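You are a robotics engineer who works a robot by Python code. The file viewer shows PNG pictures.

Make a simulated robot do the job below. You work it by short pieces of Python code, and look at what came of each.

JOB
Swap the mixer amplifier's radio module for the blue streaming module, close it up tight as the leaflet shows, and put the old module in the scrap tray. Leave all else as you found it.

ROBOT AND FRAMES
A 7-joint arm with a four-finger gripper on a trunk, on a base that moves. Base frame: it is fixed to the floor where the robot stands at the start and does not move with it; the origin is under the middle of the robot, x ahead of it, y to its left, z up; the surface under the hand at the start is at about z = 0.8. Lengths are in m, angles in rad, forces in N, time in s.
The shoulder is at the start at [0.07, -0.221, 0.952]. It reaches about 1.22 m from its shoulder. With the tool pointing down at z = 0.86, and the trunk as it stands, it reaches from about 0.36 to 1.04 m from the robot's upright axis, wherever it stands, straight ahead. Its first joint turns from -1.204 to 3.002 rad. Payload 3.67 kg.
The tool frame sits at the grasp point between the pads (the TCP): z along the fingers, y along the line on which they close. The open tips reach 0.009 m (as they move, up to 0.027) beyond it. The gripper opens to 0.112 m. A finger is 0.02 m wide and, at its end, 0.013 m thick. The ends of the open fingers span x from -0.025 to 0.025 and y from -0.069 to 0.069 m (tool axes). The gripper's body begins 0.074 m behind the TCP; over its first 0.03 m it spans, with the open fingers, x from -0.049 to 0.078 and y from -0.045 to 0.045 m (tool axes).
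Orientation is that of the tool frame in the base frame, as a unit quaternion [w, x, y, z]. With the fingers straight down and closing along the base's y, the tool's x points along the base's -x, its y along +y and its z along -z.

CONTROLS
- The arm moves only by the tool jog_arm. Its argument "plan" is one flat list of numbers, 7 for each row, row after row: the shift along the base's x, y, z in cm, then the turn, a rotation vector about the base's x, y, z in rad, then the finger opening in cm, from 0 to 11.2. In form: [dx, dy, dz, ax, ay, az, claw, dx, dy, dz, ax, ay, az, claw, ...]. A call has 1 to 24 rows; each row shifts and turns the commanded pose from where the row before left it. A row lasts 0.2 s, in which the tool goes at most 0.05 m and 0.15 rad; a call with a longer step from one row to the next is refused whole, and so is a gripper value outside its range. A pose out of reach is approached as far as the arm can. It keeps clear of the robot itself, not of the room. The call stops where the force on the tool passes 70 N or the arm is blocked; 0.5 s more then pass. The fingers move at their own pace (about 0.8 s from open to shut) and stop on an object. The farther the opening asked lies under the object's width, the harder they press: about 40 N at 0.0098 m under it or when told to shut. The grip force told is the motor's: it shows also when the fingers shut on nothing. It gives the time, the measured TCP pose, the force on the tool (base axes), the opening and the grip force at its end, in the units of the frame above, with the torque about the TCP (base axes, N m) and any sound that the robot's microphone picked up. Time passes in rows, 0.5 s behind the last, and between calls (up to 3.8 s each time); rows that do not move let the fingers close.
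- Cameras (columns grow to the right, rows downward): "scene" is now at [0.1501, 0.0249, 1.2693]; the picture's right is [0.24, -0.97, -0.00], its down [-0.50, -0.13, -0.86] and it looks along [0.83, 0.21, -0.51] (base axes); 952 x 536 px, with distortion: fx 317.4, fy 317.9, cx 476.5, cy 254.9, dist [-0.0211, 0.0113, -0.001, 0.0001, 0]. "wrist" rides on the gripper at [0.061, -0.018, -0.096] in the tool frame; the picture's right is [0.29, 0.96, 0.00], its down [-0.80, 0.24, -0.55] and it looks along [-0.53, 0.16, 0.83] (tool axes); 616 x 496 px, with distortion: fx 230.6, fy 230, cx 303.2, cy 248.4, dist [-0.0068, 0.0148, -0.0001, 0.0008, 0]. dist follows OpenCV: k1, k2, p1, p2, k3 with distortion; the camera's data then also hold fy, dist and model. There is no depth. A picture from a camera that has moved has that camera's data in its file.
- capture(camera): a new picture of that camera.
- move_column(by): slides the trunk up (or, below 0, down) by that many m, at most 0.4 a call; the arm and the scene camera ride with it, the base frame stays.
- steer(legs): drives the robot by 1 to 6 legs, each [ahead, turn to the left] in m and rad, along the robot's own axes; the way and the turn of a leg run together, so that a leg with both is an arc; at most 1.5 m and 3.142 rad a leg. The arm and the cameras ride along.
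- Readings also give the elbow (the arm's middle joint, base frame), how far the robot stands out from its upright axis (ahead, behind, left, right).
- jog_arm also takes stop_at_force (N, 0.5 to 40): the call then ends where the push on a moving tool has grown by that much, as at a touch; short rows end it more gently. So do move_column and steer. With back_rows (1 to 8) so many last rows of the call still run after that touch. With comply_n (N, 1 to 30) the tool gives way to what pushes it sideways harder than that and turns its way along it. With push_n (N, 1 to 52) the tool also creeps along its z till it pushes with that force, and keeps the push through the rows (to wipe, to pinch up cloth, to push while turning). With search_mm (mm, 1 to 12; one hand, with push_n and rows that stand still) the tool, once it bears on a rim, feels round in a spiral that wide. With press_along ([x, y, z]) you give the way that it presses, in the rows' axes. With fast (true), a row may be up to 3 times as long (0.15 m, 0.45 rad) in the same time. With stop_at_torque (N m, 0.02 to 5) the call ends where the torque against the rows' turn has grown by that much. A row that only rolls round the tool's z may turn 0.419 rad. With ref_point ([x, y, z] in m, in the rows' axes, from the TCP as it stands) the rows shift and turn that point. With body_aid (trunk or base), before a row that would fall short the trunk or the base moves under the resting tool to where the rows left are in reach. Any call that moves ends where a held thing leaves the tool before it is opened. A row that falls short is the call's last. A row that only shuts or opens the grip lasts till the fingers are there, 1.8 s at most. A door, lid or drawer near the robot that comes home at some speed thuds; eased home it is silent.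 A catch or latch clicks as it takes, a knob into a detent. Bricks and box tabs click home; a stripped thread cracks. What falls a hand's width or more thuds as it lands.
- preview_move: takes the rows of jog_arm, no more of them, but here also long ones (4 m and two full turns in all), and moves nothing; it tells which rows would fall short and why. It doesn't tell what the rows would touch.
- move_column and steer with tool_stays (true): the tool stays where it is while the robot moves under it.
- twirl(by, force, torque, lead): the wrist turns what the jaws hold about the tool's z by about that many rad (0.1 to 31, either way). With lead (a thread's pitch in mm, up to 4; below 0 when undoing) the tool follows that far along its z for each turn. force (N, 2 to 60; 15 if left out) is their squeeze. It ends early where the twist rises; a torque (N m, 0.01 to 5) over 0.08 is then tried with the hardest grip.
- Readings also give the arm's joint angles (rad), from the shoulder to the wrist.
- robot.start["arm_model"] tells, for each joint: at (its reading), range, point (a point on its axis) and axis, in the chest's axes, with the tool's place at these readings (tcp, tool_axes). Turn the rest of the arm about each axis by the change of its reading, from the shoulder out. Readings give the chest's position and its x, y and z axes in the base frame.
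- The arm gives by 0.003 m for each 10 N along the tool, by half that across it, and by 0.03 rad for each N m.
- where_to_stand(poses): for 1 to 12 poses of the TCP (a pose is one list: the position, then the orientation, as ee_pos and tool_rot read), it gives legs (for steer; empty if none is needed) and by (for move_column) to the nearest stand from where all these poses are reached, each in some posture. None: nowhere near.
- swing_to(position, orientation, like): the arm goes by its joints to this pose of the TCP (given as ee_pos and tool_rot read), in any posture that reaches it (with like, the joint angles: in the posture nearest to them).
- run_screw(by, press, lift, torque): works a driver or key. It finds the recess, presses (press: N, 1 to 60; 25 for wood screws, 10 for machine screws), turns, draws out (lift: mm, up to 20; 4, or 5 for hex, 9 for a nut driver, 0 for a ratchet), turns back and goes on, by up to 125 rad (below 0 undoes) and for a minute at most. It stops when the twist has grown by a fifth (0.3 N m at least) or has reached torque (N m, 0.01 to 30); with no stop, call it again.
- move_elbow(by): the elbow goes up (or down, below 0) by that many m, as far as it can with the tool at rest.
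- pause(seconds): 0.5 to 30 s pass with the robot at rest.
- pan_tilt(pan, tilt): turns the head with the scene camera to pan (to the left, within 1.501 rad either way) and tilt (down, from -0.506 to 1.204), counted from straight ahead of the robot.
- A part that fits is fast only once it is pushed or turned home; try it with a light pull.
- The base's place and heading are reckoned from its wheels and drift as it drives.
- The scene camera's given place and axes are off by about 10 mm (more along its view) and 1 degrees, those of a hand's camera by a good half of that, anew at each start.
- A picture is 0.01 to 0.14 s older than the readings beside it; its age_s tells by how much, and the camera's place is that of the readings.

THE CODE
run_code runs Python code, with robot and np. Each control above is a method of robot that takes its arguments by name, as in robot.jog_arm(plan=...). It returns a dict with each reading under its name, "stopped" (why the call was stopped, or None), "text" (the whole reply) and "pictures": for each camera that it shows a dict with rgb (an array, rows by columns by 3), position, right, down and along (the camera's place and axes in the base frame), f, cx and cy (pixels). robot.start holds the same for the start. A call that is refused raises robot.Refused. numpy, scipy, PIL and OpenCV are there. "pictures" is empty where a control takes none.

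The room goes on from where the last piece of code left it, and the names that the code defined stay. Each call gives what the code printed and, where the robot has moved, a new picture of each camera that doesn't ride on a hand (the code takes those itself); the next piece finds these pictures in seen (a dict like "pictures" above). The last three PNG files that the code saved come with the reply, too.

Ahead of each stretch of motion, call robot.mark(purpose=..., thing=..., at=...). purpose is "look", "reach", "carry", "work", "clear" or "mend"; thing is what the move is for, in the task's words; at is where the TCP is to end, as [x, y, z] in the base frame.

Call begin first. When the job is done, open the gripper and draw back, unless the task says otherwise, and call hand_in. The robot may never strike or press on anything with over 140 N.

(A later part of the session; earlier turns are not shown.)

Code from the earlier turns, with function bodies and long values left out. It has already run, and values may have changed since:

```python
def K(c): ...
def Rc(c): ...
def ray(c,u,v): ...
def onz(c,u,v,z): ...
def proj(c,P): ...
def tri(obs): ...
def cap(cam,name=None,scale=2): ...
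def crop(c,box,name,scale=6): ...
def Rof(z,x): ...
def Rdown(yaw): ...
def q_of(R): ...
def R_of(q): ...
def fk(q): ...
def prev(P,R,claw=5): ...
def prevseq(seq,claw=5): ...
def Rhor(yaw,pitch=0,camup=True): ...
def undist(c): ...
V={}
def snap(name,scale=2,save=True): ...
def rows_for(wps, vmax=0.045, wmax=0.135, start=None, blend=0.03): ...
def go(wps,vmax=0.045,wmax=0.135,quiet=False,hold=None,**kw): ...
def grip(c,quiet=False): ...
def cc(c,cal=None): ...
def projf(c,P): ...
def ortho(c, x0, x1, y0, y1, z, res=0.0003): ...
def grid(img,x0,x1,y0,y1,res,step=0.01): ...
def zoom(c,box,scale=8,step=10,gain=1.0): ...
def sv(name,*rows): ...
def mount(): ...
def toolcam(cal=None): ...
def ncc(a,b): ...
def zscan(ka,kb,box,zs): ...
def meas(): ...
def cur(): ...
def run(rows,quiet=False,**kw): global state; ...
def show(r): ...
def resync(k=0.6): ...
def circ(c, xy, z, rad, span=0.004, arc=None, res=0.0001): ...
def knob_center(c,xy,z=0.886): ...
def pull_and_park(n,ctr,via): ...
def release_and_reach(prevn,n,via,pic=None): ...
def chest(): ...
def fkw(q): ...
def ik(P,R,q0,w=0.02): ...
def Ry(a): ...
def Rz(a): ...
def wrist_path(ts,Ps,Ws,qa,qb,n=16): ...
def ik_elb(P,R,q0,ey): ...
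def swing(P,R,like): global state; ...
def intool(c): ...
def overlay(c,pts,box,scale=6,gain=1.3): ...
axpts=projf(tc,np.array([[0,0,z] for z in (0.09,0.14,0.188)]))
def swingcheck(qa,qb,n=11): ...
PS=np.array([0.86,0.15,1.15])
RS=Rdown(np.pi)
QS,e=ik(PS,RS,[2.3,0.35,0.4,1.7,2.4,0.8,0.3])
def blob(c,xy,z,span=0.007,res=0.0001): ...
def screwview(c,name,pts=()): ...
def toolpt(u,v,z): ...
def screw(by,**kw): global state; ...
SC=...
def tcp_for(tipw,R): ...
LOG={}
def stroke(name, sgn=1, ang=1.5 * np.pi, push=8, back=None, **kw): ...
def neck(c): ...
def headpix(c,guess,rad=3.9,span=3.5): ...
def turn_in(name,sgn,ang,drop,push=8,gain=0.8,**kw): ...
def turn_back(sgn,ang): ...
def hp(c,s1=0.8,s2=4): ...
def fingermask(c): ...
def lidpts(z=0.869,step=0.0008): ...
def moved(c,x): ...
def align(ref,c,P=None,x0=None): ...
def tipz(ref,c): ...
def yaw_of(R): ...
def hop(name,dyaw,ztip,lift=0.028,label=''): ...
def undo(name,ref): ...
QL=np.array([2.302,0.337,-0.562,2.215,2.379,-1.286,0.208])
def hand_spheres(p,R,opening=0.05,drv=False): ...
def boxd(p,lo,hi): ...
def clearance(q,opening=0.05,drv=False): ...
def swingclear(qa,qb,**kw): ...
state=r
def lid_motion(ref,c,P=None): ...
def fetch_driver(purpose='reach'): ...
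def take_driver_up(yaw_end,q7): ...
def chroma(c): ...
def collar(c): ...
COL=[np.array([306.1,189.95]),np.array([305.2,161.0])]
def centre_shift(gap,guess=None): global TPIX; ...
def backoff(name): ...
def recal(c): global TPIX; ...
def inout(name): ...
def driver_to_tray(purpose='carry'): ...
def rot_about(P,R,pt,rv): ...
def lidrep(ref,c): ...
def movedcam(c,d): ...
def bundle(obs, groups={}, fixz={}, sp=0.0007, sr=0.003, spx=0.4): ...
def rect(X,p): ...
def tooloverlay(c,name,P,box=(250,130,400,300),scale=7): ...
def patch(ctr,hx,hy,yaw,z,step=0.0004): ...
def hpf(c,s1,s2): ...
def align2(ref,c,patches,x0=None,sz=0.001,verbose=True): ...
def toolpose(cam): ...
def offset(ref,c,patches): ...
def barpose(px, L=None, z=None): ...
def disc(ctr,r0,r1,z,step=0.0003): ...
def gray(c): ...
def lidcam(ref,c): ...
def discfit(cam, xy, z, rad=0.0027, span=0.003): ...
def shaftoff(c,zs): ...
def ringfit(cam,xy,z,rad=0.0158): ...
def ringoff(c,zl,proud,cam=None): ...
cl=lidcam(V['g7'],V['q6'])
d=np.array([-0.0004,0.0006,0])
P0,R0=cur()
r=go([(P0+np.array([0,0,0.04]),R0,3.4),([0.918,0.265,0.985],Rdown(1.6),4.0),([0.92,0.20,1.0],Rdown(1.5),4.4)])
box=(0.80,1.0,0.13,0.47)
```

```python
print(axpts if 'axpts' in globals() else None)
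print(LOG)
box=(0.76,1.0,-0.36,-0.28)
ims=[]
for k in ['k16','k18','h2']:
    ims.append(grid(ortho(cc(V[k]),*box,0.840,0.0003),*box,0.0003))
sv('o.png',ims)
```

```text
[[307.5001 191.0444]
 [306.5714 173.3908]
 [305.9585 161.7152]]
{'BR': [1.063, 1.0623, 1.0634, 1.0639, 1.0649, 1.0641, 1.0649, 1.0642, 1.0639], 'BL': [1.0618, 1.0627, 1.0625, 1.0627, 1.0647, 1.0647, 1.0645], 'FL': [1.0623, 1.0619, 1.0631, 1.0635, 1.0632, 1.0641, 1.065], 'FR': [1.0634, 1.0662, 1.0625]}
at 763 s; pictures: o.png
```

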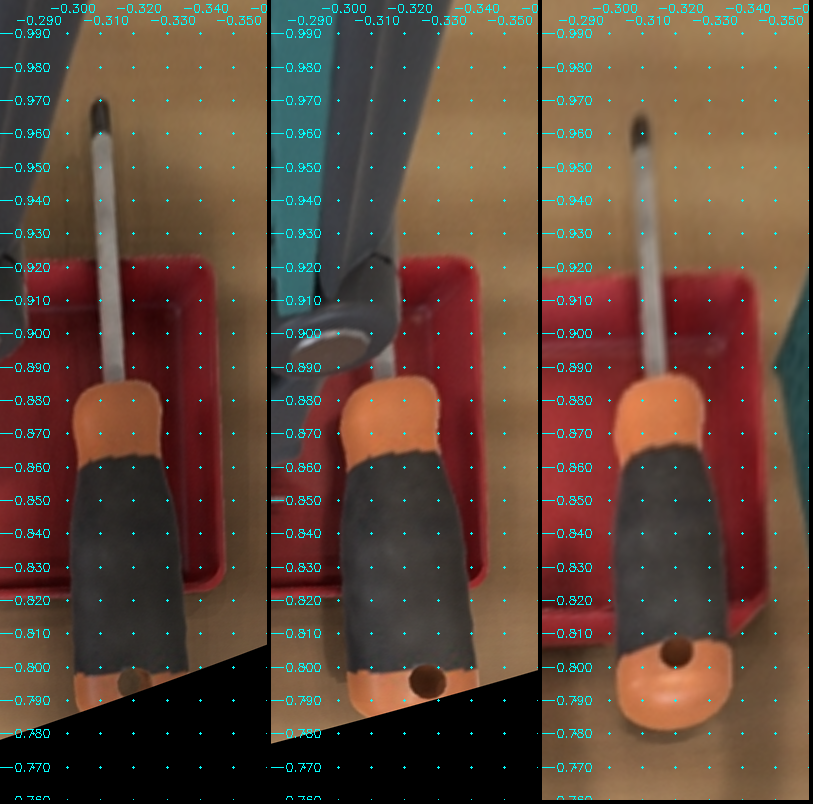

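```python
V['rel2']=V['h1']
fetch_driver()
sv('a.png',[overlay(V[k],axpts,(255,145,365,300),4) for k in ('d10','rel2','h1')])
```

```text
pos [0.9297, -0.1902, 1.0002] q [0.002, -0.296, 0.955, 0.0] F [-0.1, 0.8, 1.0] T [0.01, 0.0, -0.02] open 0.0475 grip 0.0 J [2.206, 0.534, 0.106, 1.463, -0.579, -0.778, -0.538] elb [0.5683, -0.1912, 1.5384] t 765.7
  > stops so far: 1
{'leaf': np.float64(0.057), 'wall': np.float64(0.11), 'door': np.float64(0.097), 'table': np.float64(0.108), 'amp': np.float64(0.18), 'ant': np.float64(0.474), 'mod': np.float64(0.092), 'tray': np.float64(0.067)}
pos [0.801, -0.2918, 0.9602] q [0.001, 0.794, -0.002, 0.608] F [-0.6, -0.2, -0.1] T [0.06, -0.04, -0.01] open 0.0475 grip 0.1 J [2.126, 0.602, -0.396, 1.984, 2.433, -1.314, 0.066] elb [0.5623, -0.2356, 1.4987] t 771.3
  > stops so far: 1
pos [0.7816, -0.3178, 0.8675] q [-0.013, 0.746, 0.014, 0.666] F [0.1, -0.2, -1.2] T [0.02, 0.01, 0.01] open 0.0475 grip 0.0 J [1.85, 0.726, -0.257, 1.794, 2.349, -1.515, 0.037] elb [0.5633, -0.2818, 1.3704] t 772.5
  > stops so far: 1
pos [0.7965, -0.3167, 0.8446] q [-0.013, 0.747, 0.014, 0.664] F [-0.5, 0.4, 0.7] T [-0.02, -0.02, 0.03] open 0.0475 grip 0.1 J [1.792, 0.728, -0.206, 1.738, 2.361, -1.494, 0.038] elb [0.5658, -0.2815, 1.3499] t 774.2
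  > stops so far: 1
at 774 s; pictures: scene, a.png
```

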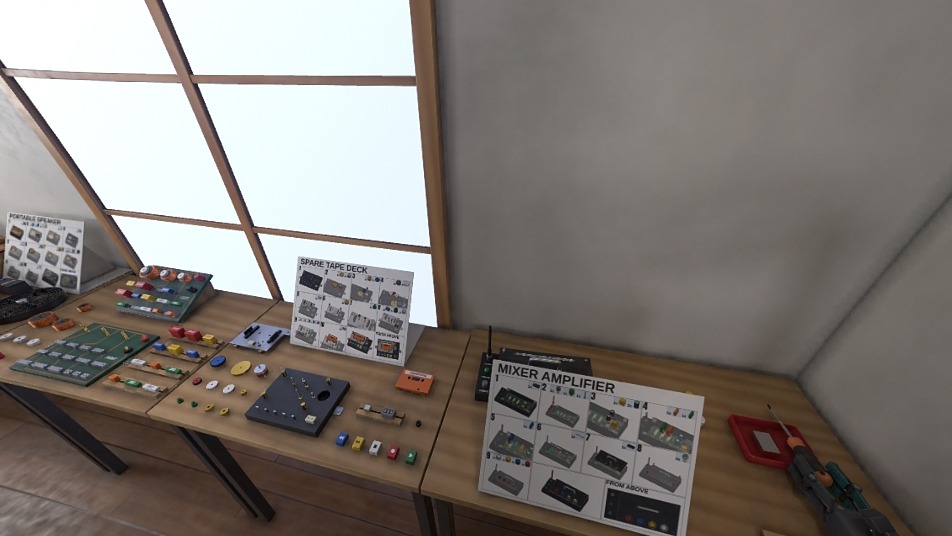

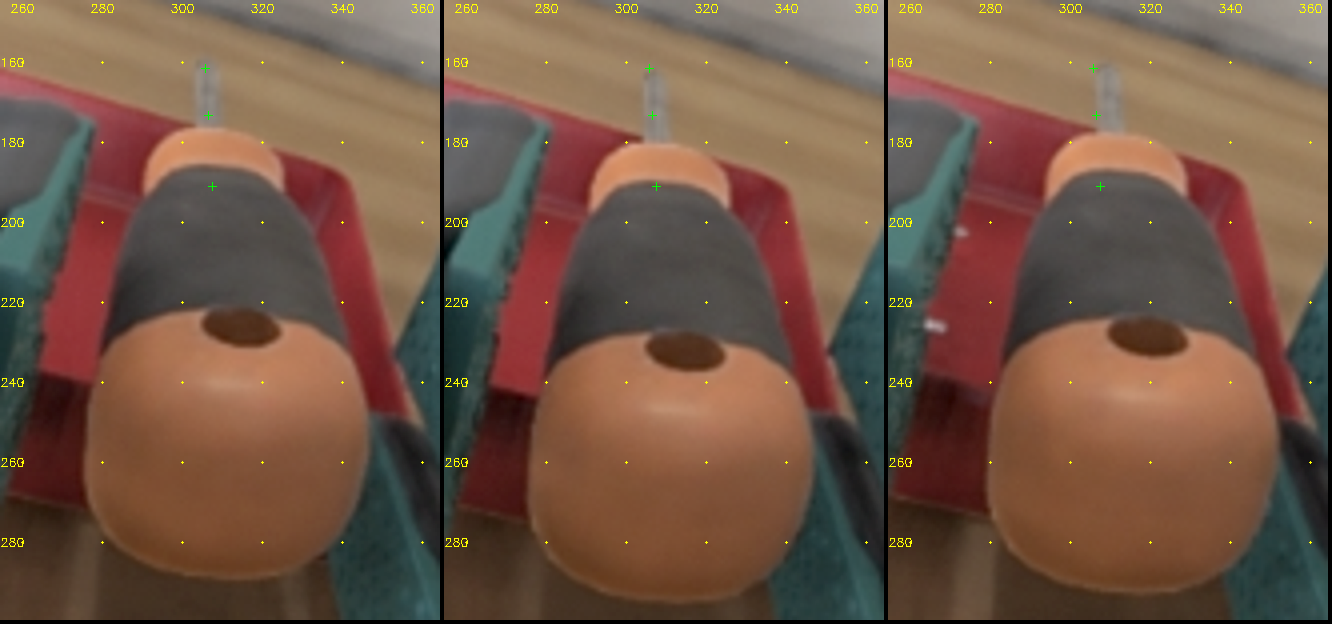

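```python
r=run([[0,-0.17,0.03,0,0,-0.008,4.0]],quiet=True)
r=grip(0)
c=snap('r1',save=False)
print(collar(c), collar(V['d11']), collar(V['e1']), collar(V['f4']))
sv('a.png',[overlay(V[k],axpts,(255,145,365,300),4) for k in ('d11','r1')])
print(QS, PS, yaw_of(RS))
```

```text
pos [0.7948, -0.3188, 0.8461] q [-0.01, 0.748, 0.01, 0.664] F [0.3, 0.0, -0.4] T [-0.01, 0.02, 0.01] open 0.0316 grip 39.9 J [1.794, 0.721, -0.211, 1.742, 2.375, -1.499, 0.044] elb [0.5706, -0.2782, 1.3527] t 775.6
  > mean force: [-0.34, -0.29, -0.28]
  > stops so far: 1
[307.6341 186.0422] [307.0296 185.7624] [306.8739 185.6747] [311.6639 187.4905]
[2.449  0.2508 0.3945 1.782  2.5443 0.849  0.5984] [0.86 0.15 1.15] 3.141592653589793
at 776 s; pictures: scene, a.png
```

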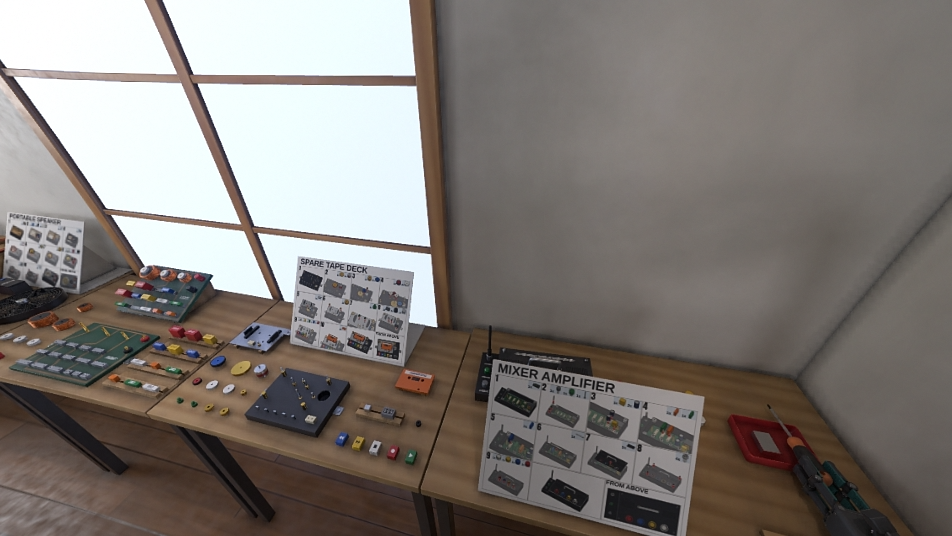

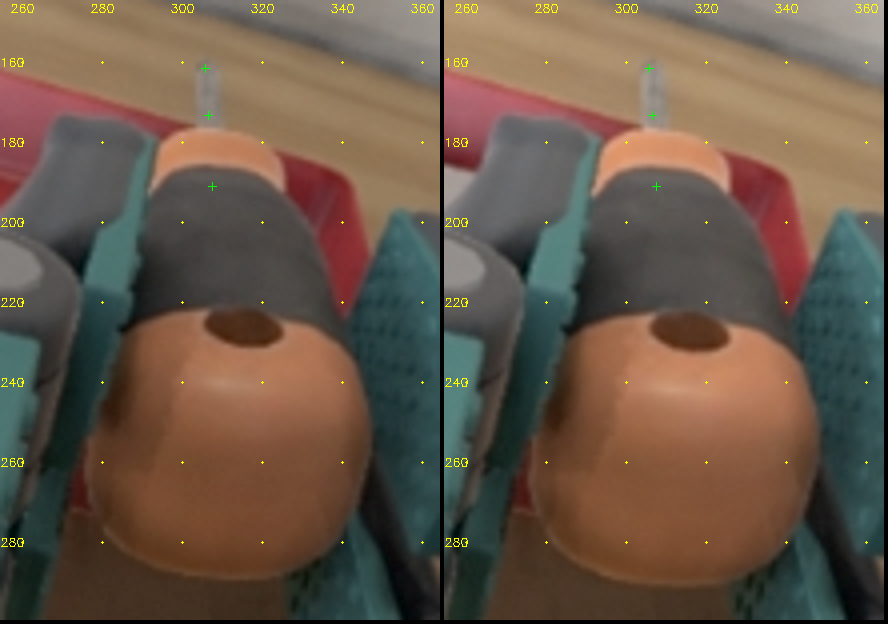

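```python
for yaw_end,q7 in [(-0.1,-2.4),(0.1,-2.6),(-1.0,-1.5),(np.pi,0.6)]:
    Re=Rdown(yaw_end); qe_,e=ik(PS,Re,np.r_[QS[:6],q7]); print(yaw_end,qe_.round(2),round(e,4),{k:float(v) for k,v in swingclear(np.array(QL),qe_,opening=0.032,drv=True).items()})
print(SC)
c=cc(V['q9'])
for n in ('FR','BR'):
    print(n,[np.round(discfit(c,SC[n],z,rad=0.004,span=0.004),4) for z in (0.871,0.873)])
print(V['BR_out']['p'],V['FR_out']['p'],V['BL_out']['p'],V['FL_out']['p'])
```

```text
-0.1 [ 2.44  0.26  0.4   1.78  2.53  0.85 -2.43] 0.0 {'leaf': 0.022, 'wall': 0.105, 'door': 0.153, 'table': 0.051, 'amp': 0.027, 'ant': 0.298, 'mod': 0.175, 'tray': 0.071}
0.1 [ 2.44  0.26  0.4   1.78  2.53  0.85 -2.63] 0.0 {'leaf': 0.016, 'wall': 0.105, 'door': 0.153, 'table': 0.051, 'amp': 0.027, 'ant': 0.298, 'mod': 0.175, 'tray': 0.071}
-1.0 [ 2.44  0.26  0.4   1.78  2.53  0.85 -1.53] 0.0 {'leaf': 0.028, 'wall': 0.105, 'door': 0.153, 'table': 0.051, 'amp': 0.027, 'ant': 0.298, 'mod': 0.177, 'tray': 0.071}
3.141592653589793 [2.44 0.25 0.39 1.78 2.54 0.84 0.6 ] 0.0 {'leaf': 0.029, 'wall': 0.104, 'door': 0.153, 'table': 0.052, 'amp': 0.028, 'ant': 0.298, 'mod': 0.178, 'tray': 0.071}
{'FR': array([0.8482, 0.1608]), 'BR': array([0.9706, 0.1722]), 'BL': array([0.9503, 0.4143]), 'FL': array([0.8265, 0.4023])}
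FR [array([0.8495, 0.1593]), array([0.8504, 0.1591])]
BR [array([0.9733, 0.1715]), array([0.9729, 0.1712])]
[0.9731 0.1745 1.0628] [0.8482 0.1598 1.0625] [0.9471 0.4158 1.06  ] [0.8206 0.4002 1.0618]
at 776 s; pictures: none, as the robot has not moved
```

```python
SC={'FR':np.array([0.8492,0.1600]),'BR':np.array([0.9718,0.1720]),'BL':np.array([0.9495,0.4145]),'FL':np.array([0.8262,0.4025])}
COL[:]=[np.array([306.95,185.72]),np.array([305.8,162.0])]; TPIX=np.array([305.9,162.2]); LT=0.188
robot.mark(purpose='carry',thing='screwdriver to the front right lid screw',at=[0.849,0.160,1.065])
take_driver_up(-1.0,-1.53)
c=snap('r2',save=True); print(collar(c))
Y0=0.0
r=go([(np.r_[SC['FR'],1.081],Rdown(Y0),0)],vmax=0.02)
c=snap('r3',save=True); print(collar(c))
sv('a.png',[screwview(c,'r3',[np.r_[SC['FR'],0.873]])])
```

```text
pos [0.7647, -0.2183, 1.0501] q [-0.028, 0.829, 0.041, 0.556] F [0.3, 0.2, -1.2] T [-0.04, 0.04, 0.0] open 0.0316 grip 39.9 J [2.358, 0.431, -0.517, 2.213, 2.356, -1.203, 0.119] elb [0.5361, -0.1654, 1.6097] t 778.1
  > stops so far: 1
[ 2.44  0.25  0.39  1.78  2.54  0.84 -1.54] {'leaf': np.float64(0.037), 'wall': np.float64(0.104), 'door': np.float64(0.154), 'table': np.float64(0.066), 'amp': np.float64(0.032), 'ant': np.float64(0.298), 'mod': np.float64(0.181), 'tray': np.float64(0.079)}
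pos [0.8592, 0.1496, 1.1506] q [-0.001, 0.478, 0.879, 0.0] F [-0.1, -0.6, 0.0] T [-0.02, 0.02, 0.01] open 0.0316 grip 39.5 J [2.419, 0.3, 0.445, 1.78, 2.463, 0.876, -1.489] elb [0.54, -0.0677, 1.6585] t 785.5
  > stops so far: 1
[307.3895 186.2147]
pos [0.8496, 0.1592, 1.0806] q [0.001, 0.0, 1.0, 0.001] F [-0.3, 0.3, -0.4] T [0.03, -0.04, 0.01] open 0.0316 grip 39.5 J [2.258, 0.41, 0.593, 1.817, 2.173, 0.895, -2.264] elb [0.5802, -0.1209, 1.5882] t 787.8
  > stops so far: 1
[307.3247 186.2384]
at 788 s; pictures: scene, r2.png, r3.png, a.png
```

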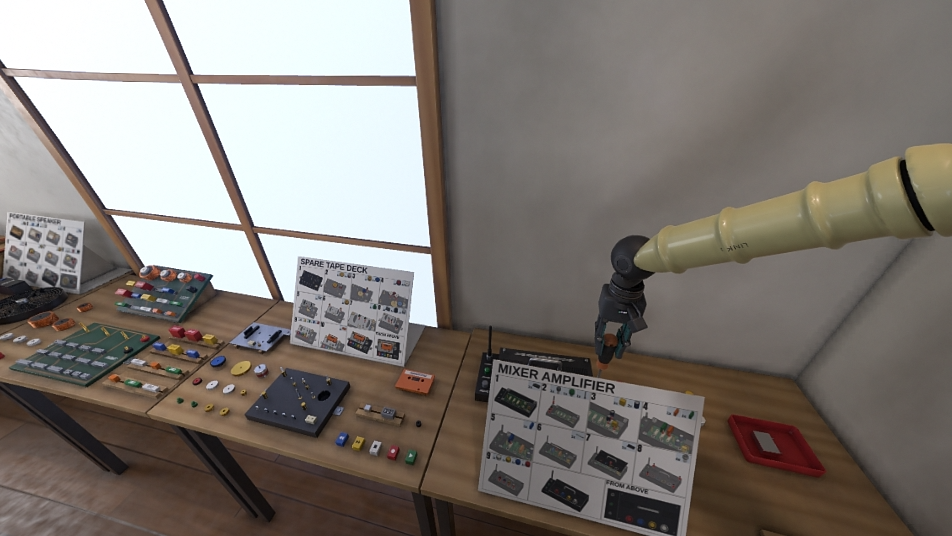

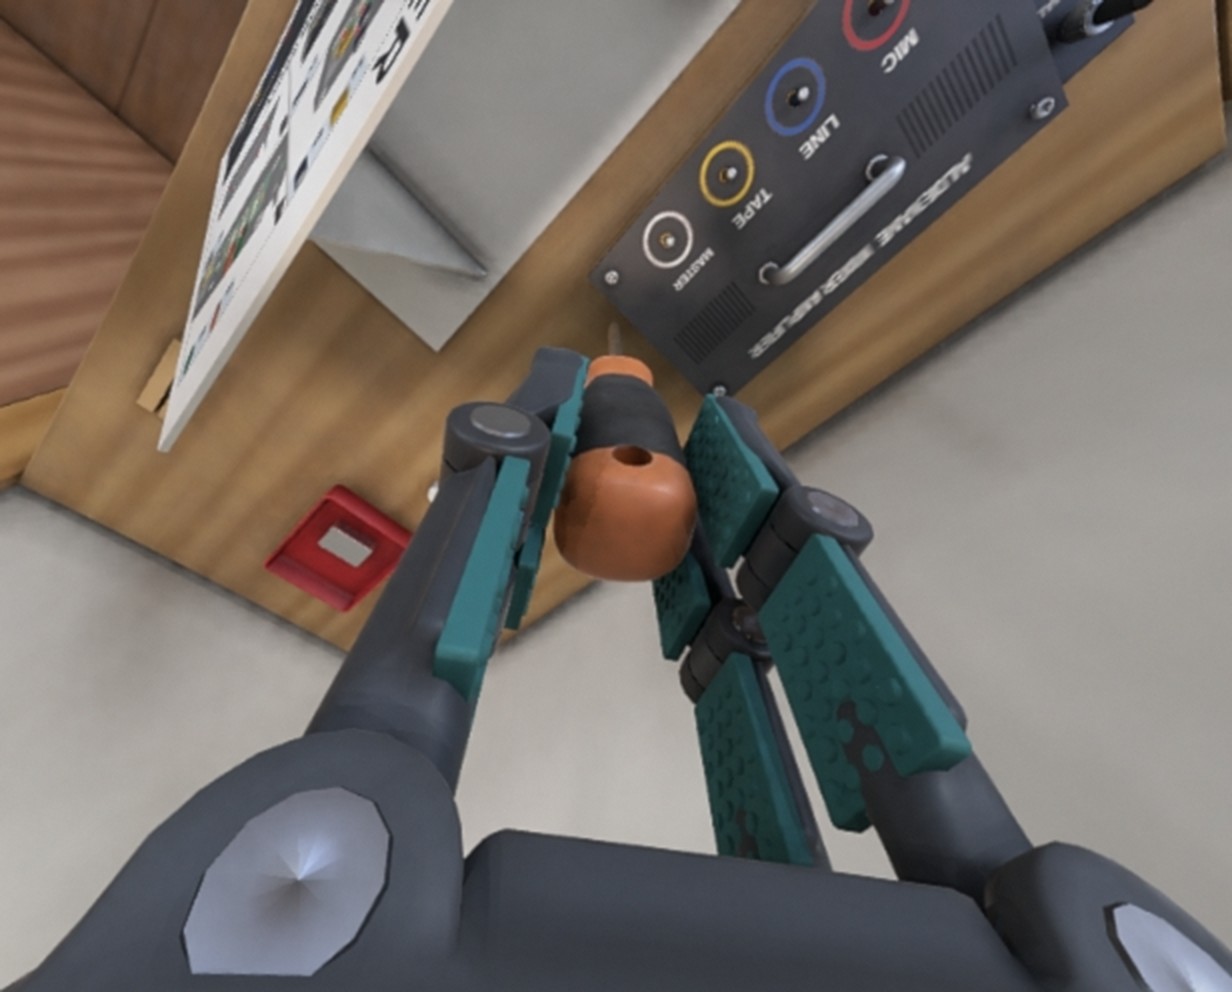

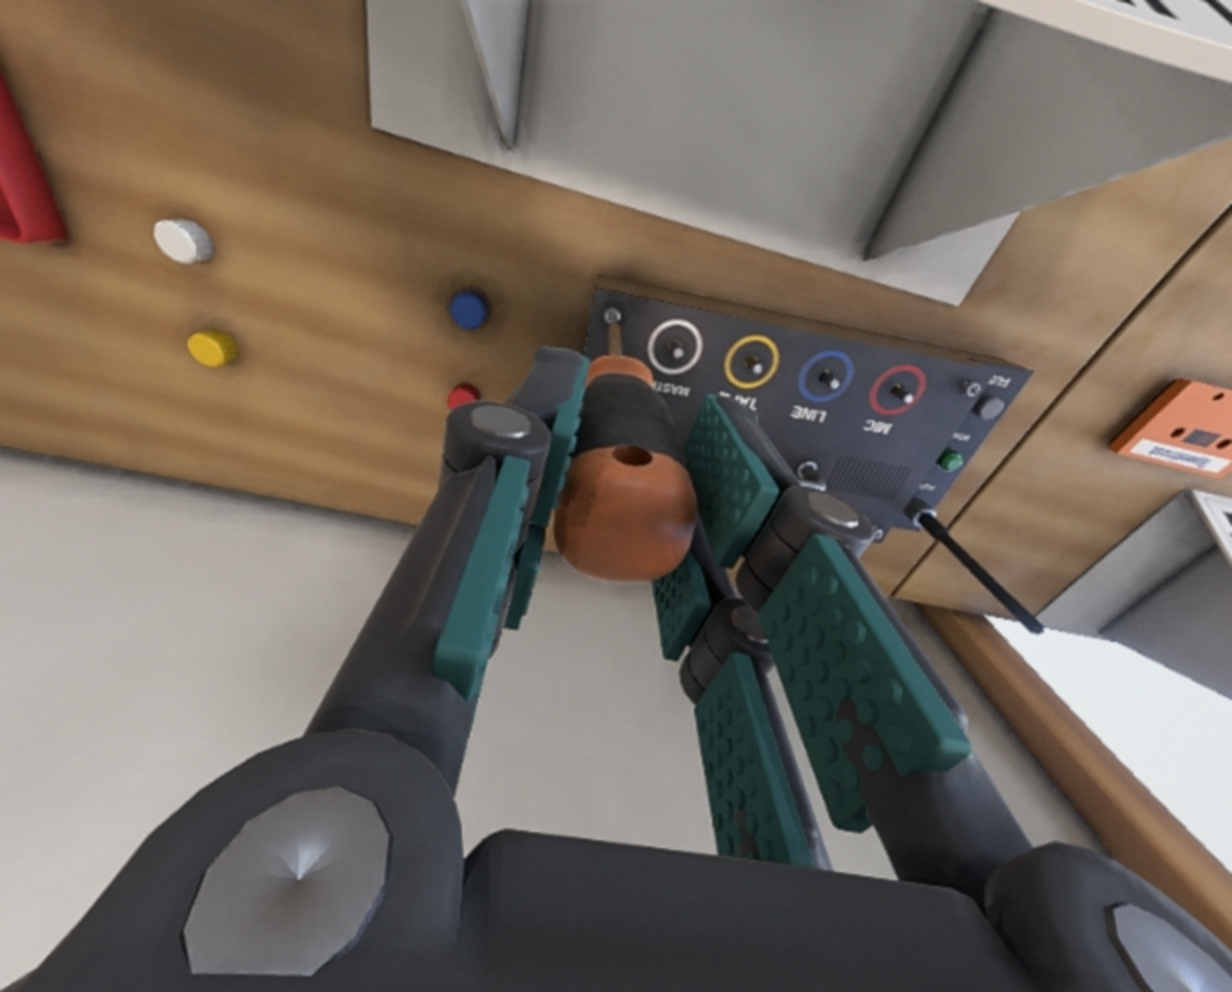

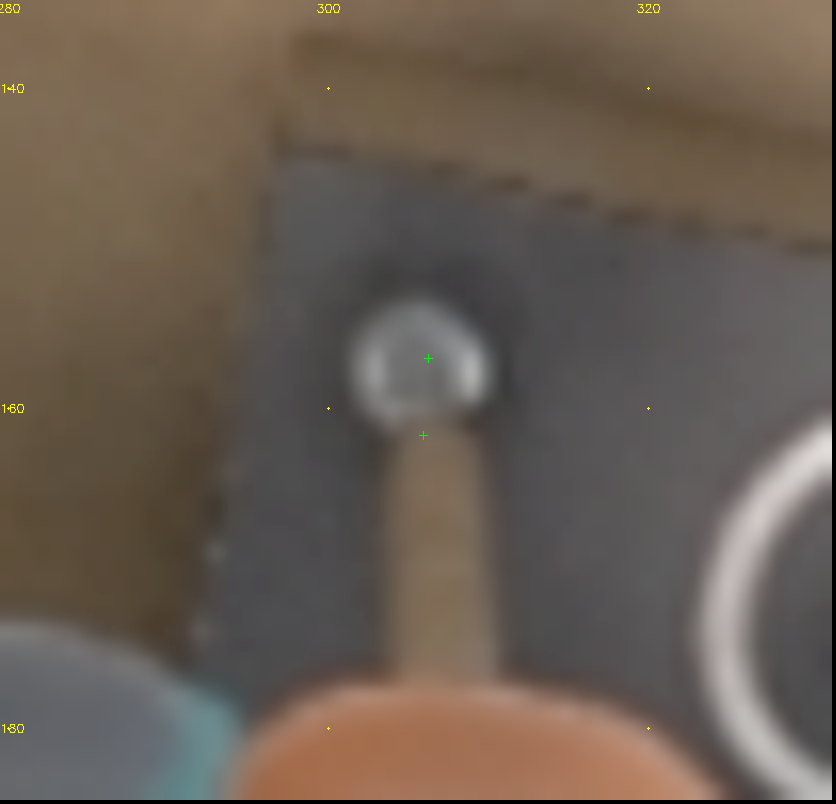

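```python
COL[:]=[collar(V['r3']),np.array([306.5,162.5])]
ZS=1.0633; A=1.5*np.pi; LOG={}
def down_to(name,zs):
    gap=meas()[0][2]-zs; d,h=centre_shift(gap); assert np.linalg.norm(d)<0.0055,(d,h)
    print('first corr',d.round(4),h)
    run([[d[0]*100,d[1]*100,-(gap-0.0065)*100,0,0,0,0]],True)
robot.mark(purpose='work',thing='front right lid screw',at=[float(x) for x in np.r_[SC['FR'],1.06]])
down_to('FR',ZS)
r=turn_in('FR',-1,A,0.0073,stop_at_torque=0.25); print(r['clock'])
def seatrep(c=None):
    c=c or V['seat']; t,n=tipz(V['e11'],c); print('   tip by lid',t.round(4),n,'collar',collar(c).round(1)); return t
t=seatrep()
sv('a.png',[screwview(V['tmp'],''),screwview(V['seat'],'')])
```

```text
first corr [-0.0014 -0.001 ] [305.8432 157.5928]
FR 1 corr mm [-0.5 -0.5] in z 1.0657 [0.0, -0.6, 5.9] | end z 1.0629 fk 1.0629 F [0.6, 0.5, 6.7] Tz 0.02 j7 1.927 elbz 1.6608 seat px [306.3059 160.2569] None
793.1
   tip by lid [0.8503 0.1617 0.8746] 6907 collar [307.2 186.3]
at 793 s; pictures: scene, a.png
```

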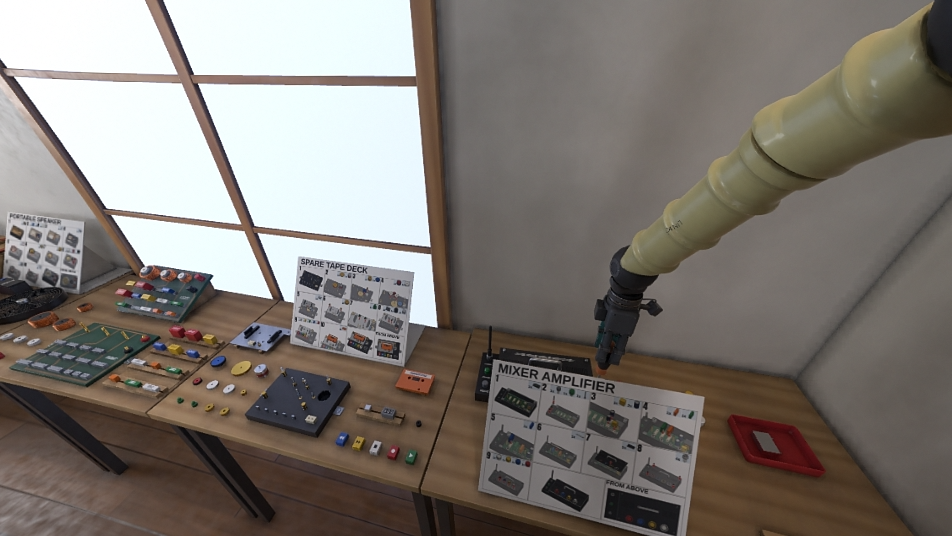

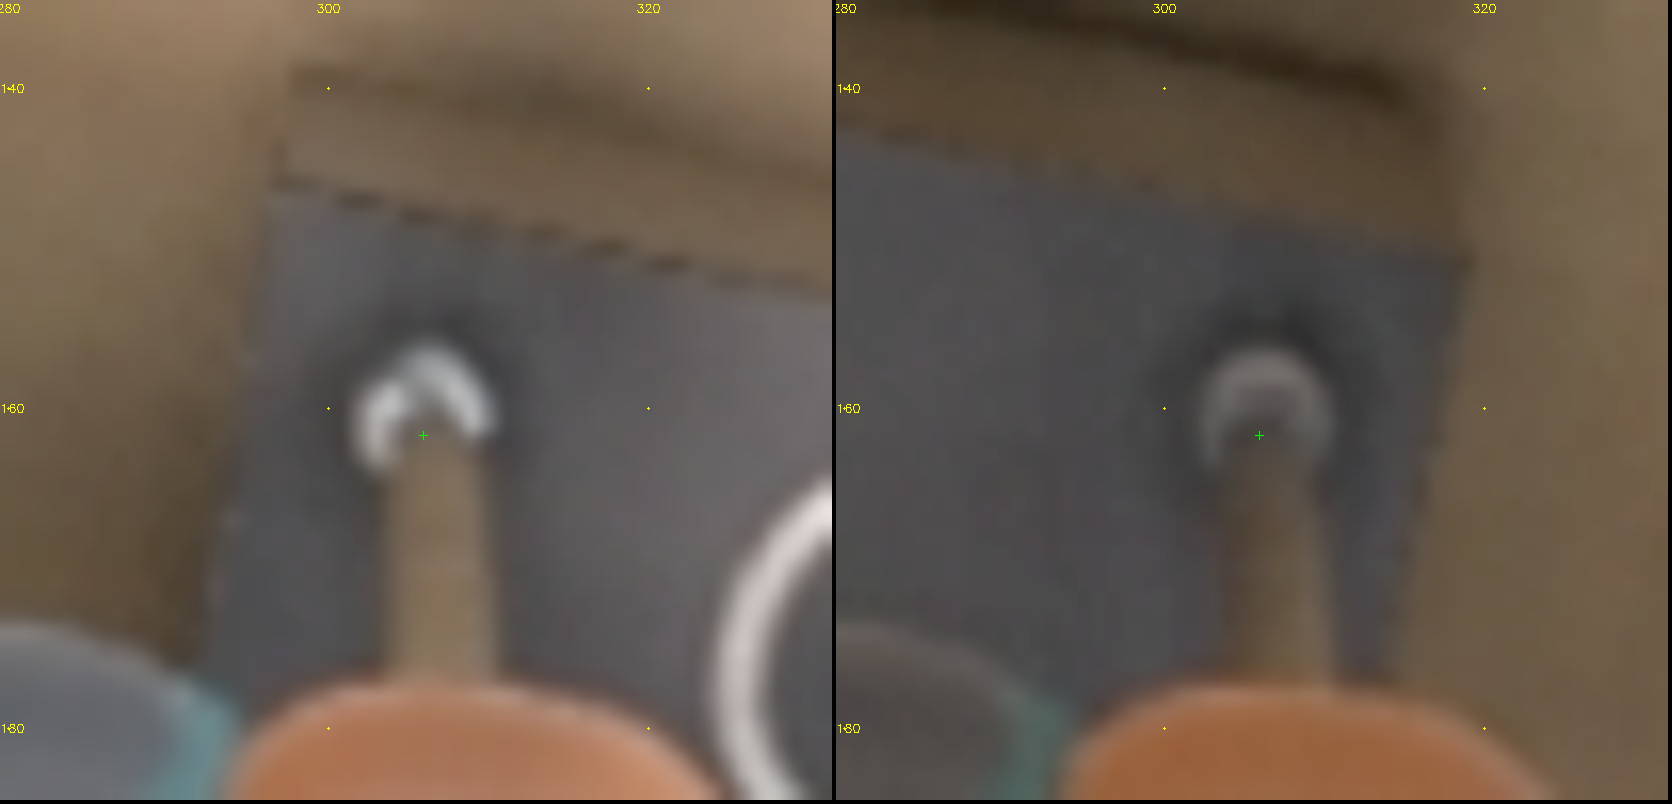

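```python
print([ (k,headpix(V[k],[306,161.5]).round(1),collar(V[k]).round(1)) for k in ('e11','e12','BR7','BR9','BL3','FL3','FL7')])
recal(V['seat'])
SEAT={'FR':[V['seat']]}
def sink(name):
    ref,c=SEAT[name][0],SEAT[name][-1]
    cm,x,n=align(ref,c); p1,R1=toolpose(cm); p0,R0=toolpose(cc(ref))
    TPt=toolpt(*TPIX,LT); d=p1+R1@TPt-p0-R0@TPt
    print('    sunk since first stroke %.2f mm (xy %s) n=%d collar %s'%(-d[2]*1000,(d[:2]*1000).round(1),n,collar(c).round(2))); return -d[2]
def stroke(name,**kw):
    turn_back(-1,A); r=turn_in(name,-1,A,0.0073,**kw)
    if r is None: return None
    SEAT.setdefault(name,[]).append(V['seat']); sink(name); return r
for i in range(2):
    r=stroke('FR',stop_at_torque=0.25)
    if r is None or r['stopped']: break
sv('a.png',[screwview(V['tmp'],''),screwview(V['seat'],'')])
```

```text
[('e11', array([305.8, 162.1]), array([306.6, 186.7])), ('e12', array([305.8, 162.6]), array([306.6, 186.8])), ('BR7', array([305.8, 162. ]), array([306.6, 186.7])), ('BR9', array([305.8, 161.9]), array([306.7, 186.7])), ('BL3', array([305.9, 161.8]), array([306.8, 186.5])), ('FL3', array([305.8, 161.4]), array([306.9, 186.5])), ('FL7', array([305.7, 161.2]), array([307. , 186.6]))]
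recal [array([307.1654, 186.326 ]), array([306.3059, 160.2569])]
FR 2 corr mm [2.5 0.2] in z 1.0625 [-0.3, -1.1, 4.5] | end z 1.0620 fk 1.0629 F [-0.7, 1.1, 9.2] Tz -0.01 j7 2.108 elbz 1.6467 seat px [307.0099 159.6701] None
    sunk since first stroke 1.39 mm (xy [0.5 1. ]) n=10309 collar [307.49 186.06]
FR 3 corr mm [1.  0.4] in z 1.0632 [0.8, -0.9, 6.8] | end z 1.0628 fk 1.0616 F [-0.2, 1.4, 7.0] Tz 0.01 j7 2.265 elbz 1.6249 seat px [306.9124 160.2044] None
    sunk since first stroke 1.68 mm (xy [0.7 0.7]) n=10318 collar [307.44 186.24]
at 809 s; pictures: scene, a.png
```

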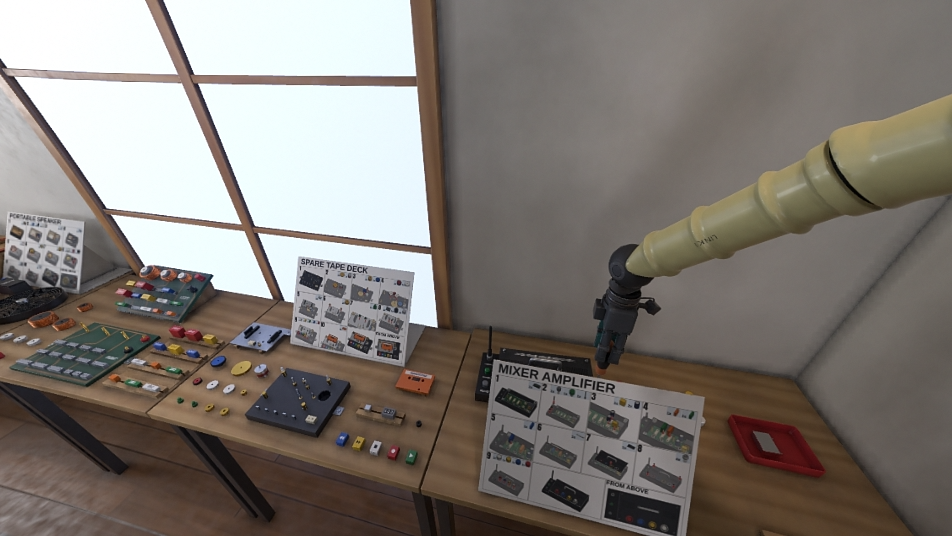

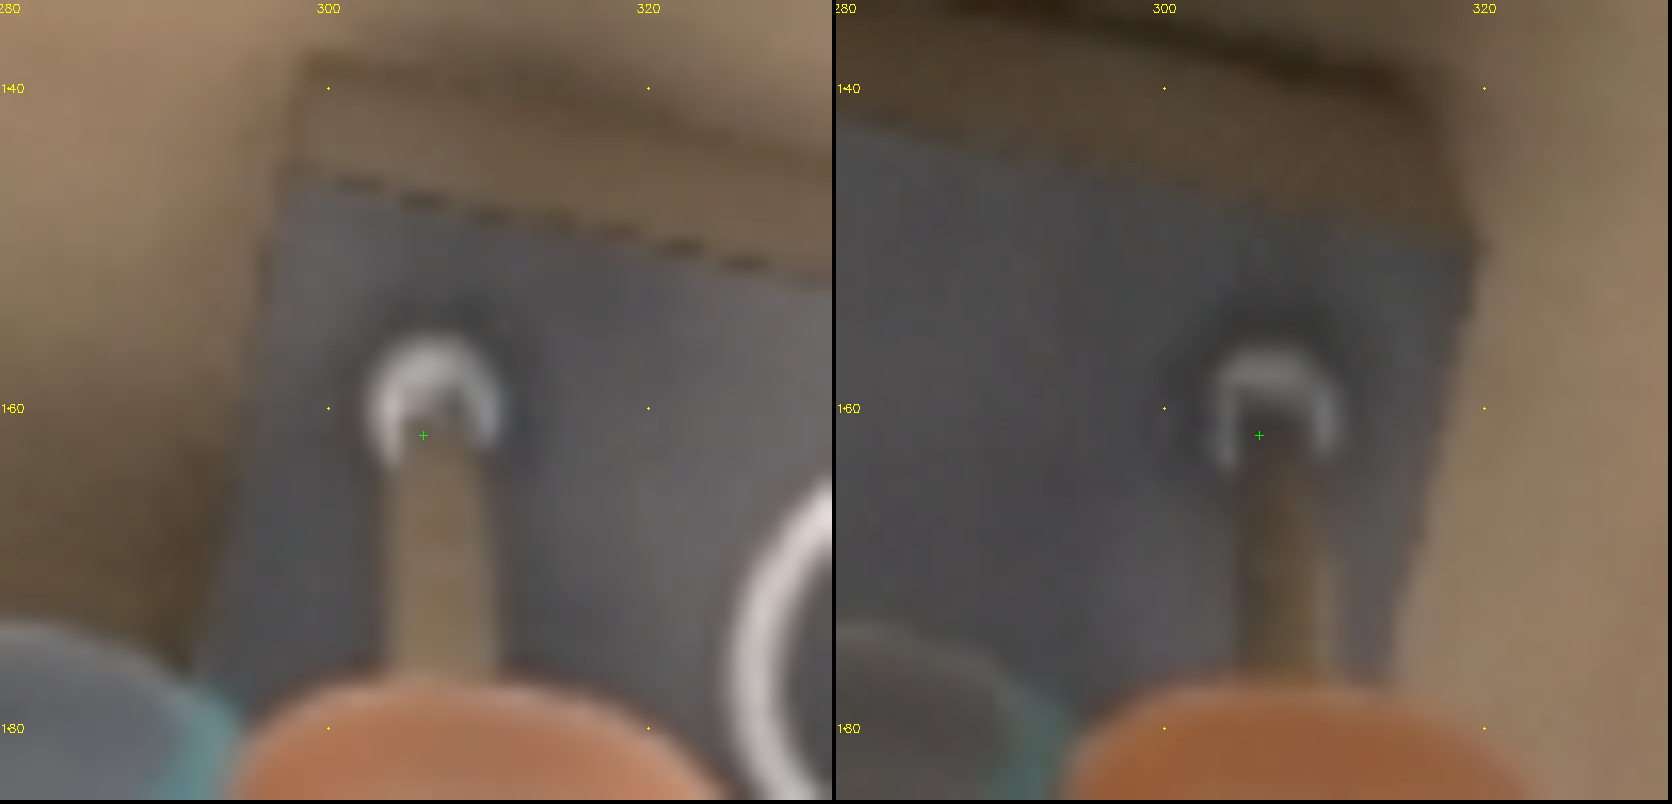

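```python
print(state['elbow'],state['joint angles'])
for i in range(2):
    r=stroke('FR',stop_at_torque=0.25)
    if r is None or r['stopped']: break
print(state['elbow'],state['joint angles'],state['clock'])
```

```text
[0.577, -0.0393, 1.6249] [2.321, 0.241, 0.398, 1.806, 2.435, 0.724, 2.265]
FR 4 corr mm [0.4 0. ] in z 1.0620 [-0.2, -1.3, 6.7] | end z 1.0613 fk 1.0601 F [-1.5, 1.1, 8.7] Tz 0.0 j7 2.334 elbz 1.6112 seat px [306.79   160.4905] None
    sunk since first stroke 1.66 mm (xy [0.4 0.8]) n=10307 collar [307.4  186.28]
FR 5 corr mm [-0.7 -0.1] in z 1.0611 [0.0, -0.2, 7.1] | end z 1.0616 fk 1.0613 F [0.1, 1.5, 8.2] Tz 0.01 j7 2.367 elbz 1.6005 seat px [306.4905 160.6089] None
    sunk since first stroke 2.72 mm (xy [0.1 0.8]) n=10319 collar [307.28 186.25]
[0.5843, -0.0793, 1.6005] [2.279, 0.328, 0.489, 1.81, 2.286, 0.787, 2.367] 825.4
at 825 s; pictures: scene
```

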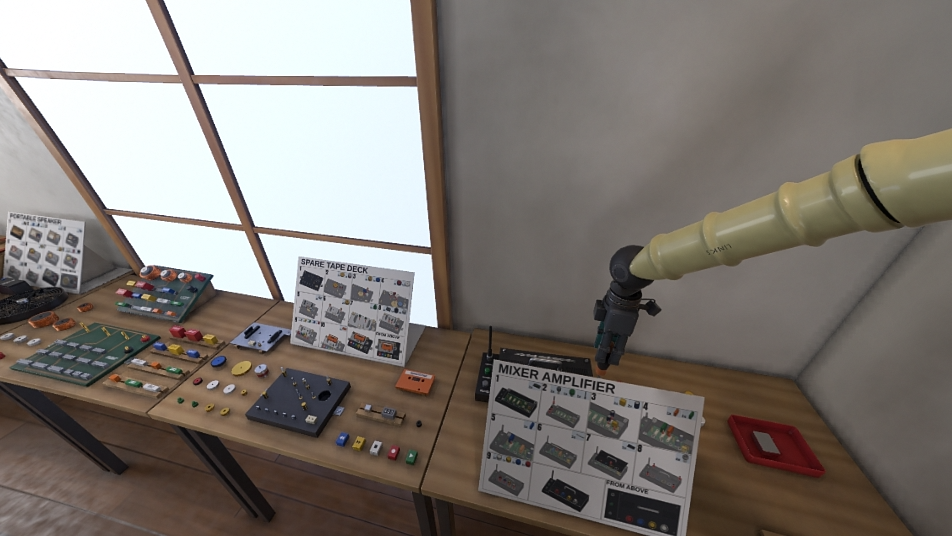

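```python
def turn_in2(name,ang,drop=0.0073,push=11,gain=0.8,step=0.2,**kw):
    d,h=centre_shift(drop-0.001); d=d*gain
    if np.linalg.norm(d)>0.004: print('far off',d,h); return None
    n=int(np.ceil(ang/step-1e-6))
    r=run([[d[0]*100,d[1]*100,-0.15,0,0,0,0],[0,0,-(drop*100-0.15),0,0,0,0]],True); z0=r['ee_pos'][2];f0=r['wrist_force']; y0=yaw_of(meas()[1])
    r=run([[0,0,0,0,0,-ang/n,0]]*n,True,push_n=push,**kw)
    c=snap('seat',save=False); hs=headpix(c,TPIX)
    LOG.setdefault(name,[]).append(r['ee_pos'][2])
    print(name,len(LOG[name]),'corr mm',(d*1000).round(1),'in z %.4f'%z0,f0,'| end z %.4f'%r['ee_pos'][2],'turned %.2f'%((y0-yaw_of(meas()[1]))%(2*np.pi)),'F',r['wrist_force'],'T',r['torque'],'j7',r['joint angles'][6],'elb',r['elbow'],'seat px',hs.round(1),collar(c).round(1),r['stopped'])
    return r
turn_back(-1,A)
r=turn_in2('FR',A,stop_at_torque=0.15)
print(r['text'][-400:])
sv('a.png',[screwview(V['tmp'],''),screwview(V['seat'],'')])
```

```text
!! stopped in row 19: the torque grew by the amount asked; the commanded pose is now the measured one []
FR 6 corr mm [ 0.8 -0.1] in z 1.0615 [-0.4, -0.6, 4.5] | end z 1.0603 turned 3.44 F [0.0, 0.5, 0.1] T [-0.02, 0.06, 0.01] j7 1.244 elb [0.5905, -0.1506, 1.5371] seat px [304.8 163.4] [306.5 187.1] stopped in row 19: the torque grew by the amount asked; the commanded pose is now the measured one
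 travel left (down, up): [-0.751, 0.089]
robot x, y, heading: [0.1104, 0.2867, 0.004]
stands out: [0.831, 0.28, 0.3, 0.539]
chest position: [0.1098, 0.2858, 1.303]
chest axes: [[0.9999, 0.0105, 0.0001], [-0.0105, 0.9999, 0.0009], [-0.0001, -0.0009, 1.0]]
head pan, tilt: [0.246, 0.541]
stops so far: 1
stopped in row 19: the torque grew by the amount asked; the commanded pose is now the measured one
at 834 s; pictures: scene, a.png
```

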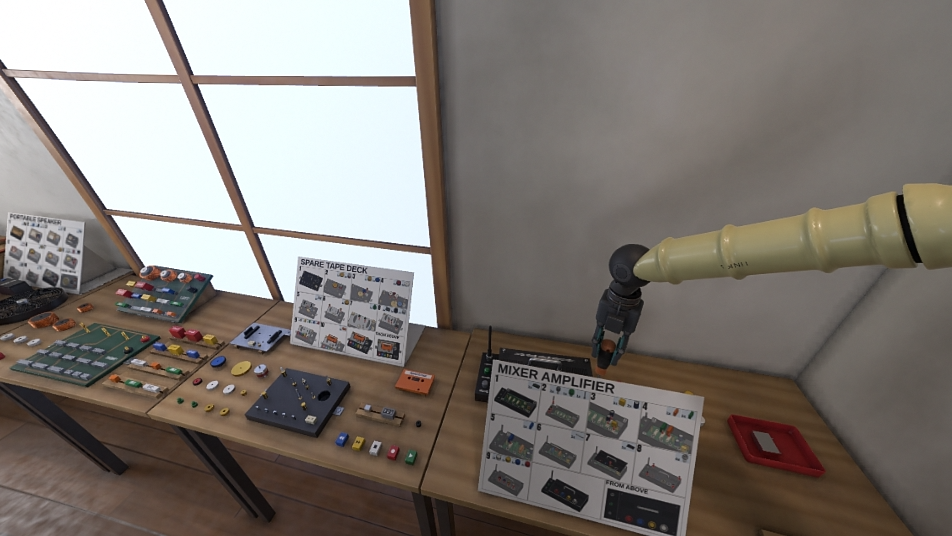

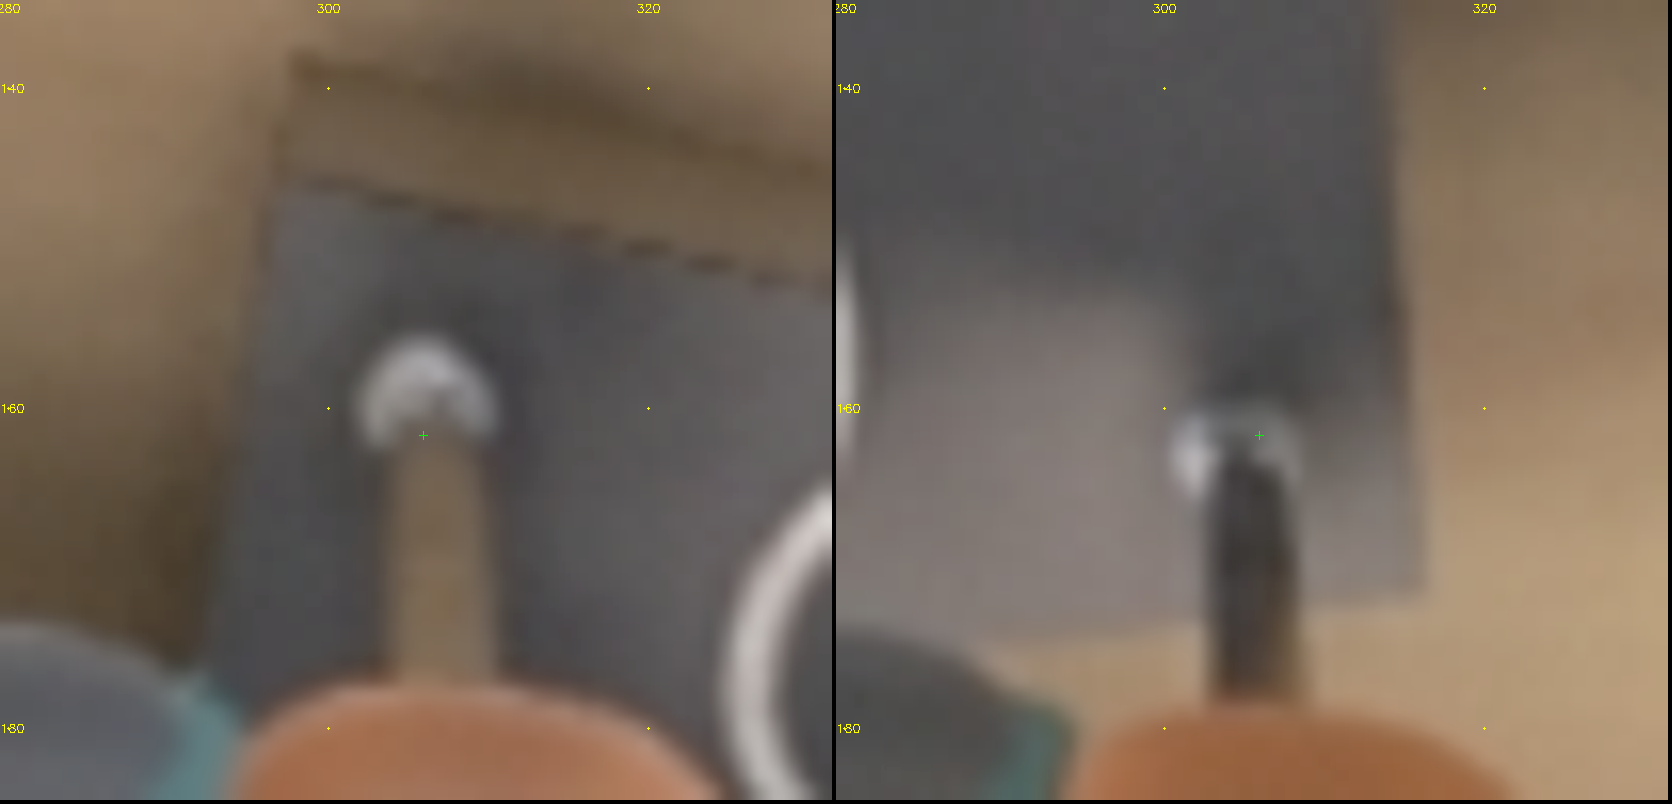

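```python
def snug(tq=0.5,n=12,step=0.04,push=12):
    y0=yaw_of(meas()[1]); ref=snap('pre',save=False)
    r=run([[0,0,0,0,0,-step,0]]*n,True,push_n=push,stop_at_torque=tq)
    c=snap('post',save=False)
    print('snug turned %.3f'%((y0-yaw_of(meas()[1])+np.pi)%(2*np.pi)-np.pi),'z',r['ee_pos'][2],'F',r['wrist_force'],'T',r['torque'],'j7',r['joint angles'][6],collar(c).round(1),r['stopped'],[l for l in r['text'].split('\n') if 'heard' in l])
    return r
r=snug()
sv('a.png',[zoom(V[k],(270,145,360,300),scale=6,step=10,gain=1.3) for k in ('pre','post')])
```

```text
snug turned 0.472 z 1.0602 F [-1.4, -0.7, 11.5] T [0.0, 0.32, 0.37] j7 1.677 [306.7 187.1] None []
at 838 s; pictures: scene, a.png
```

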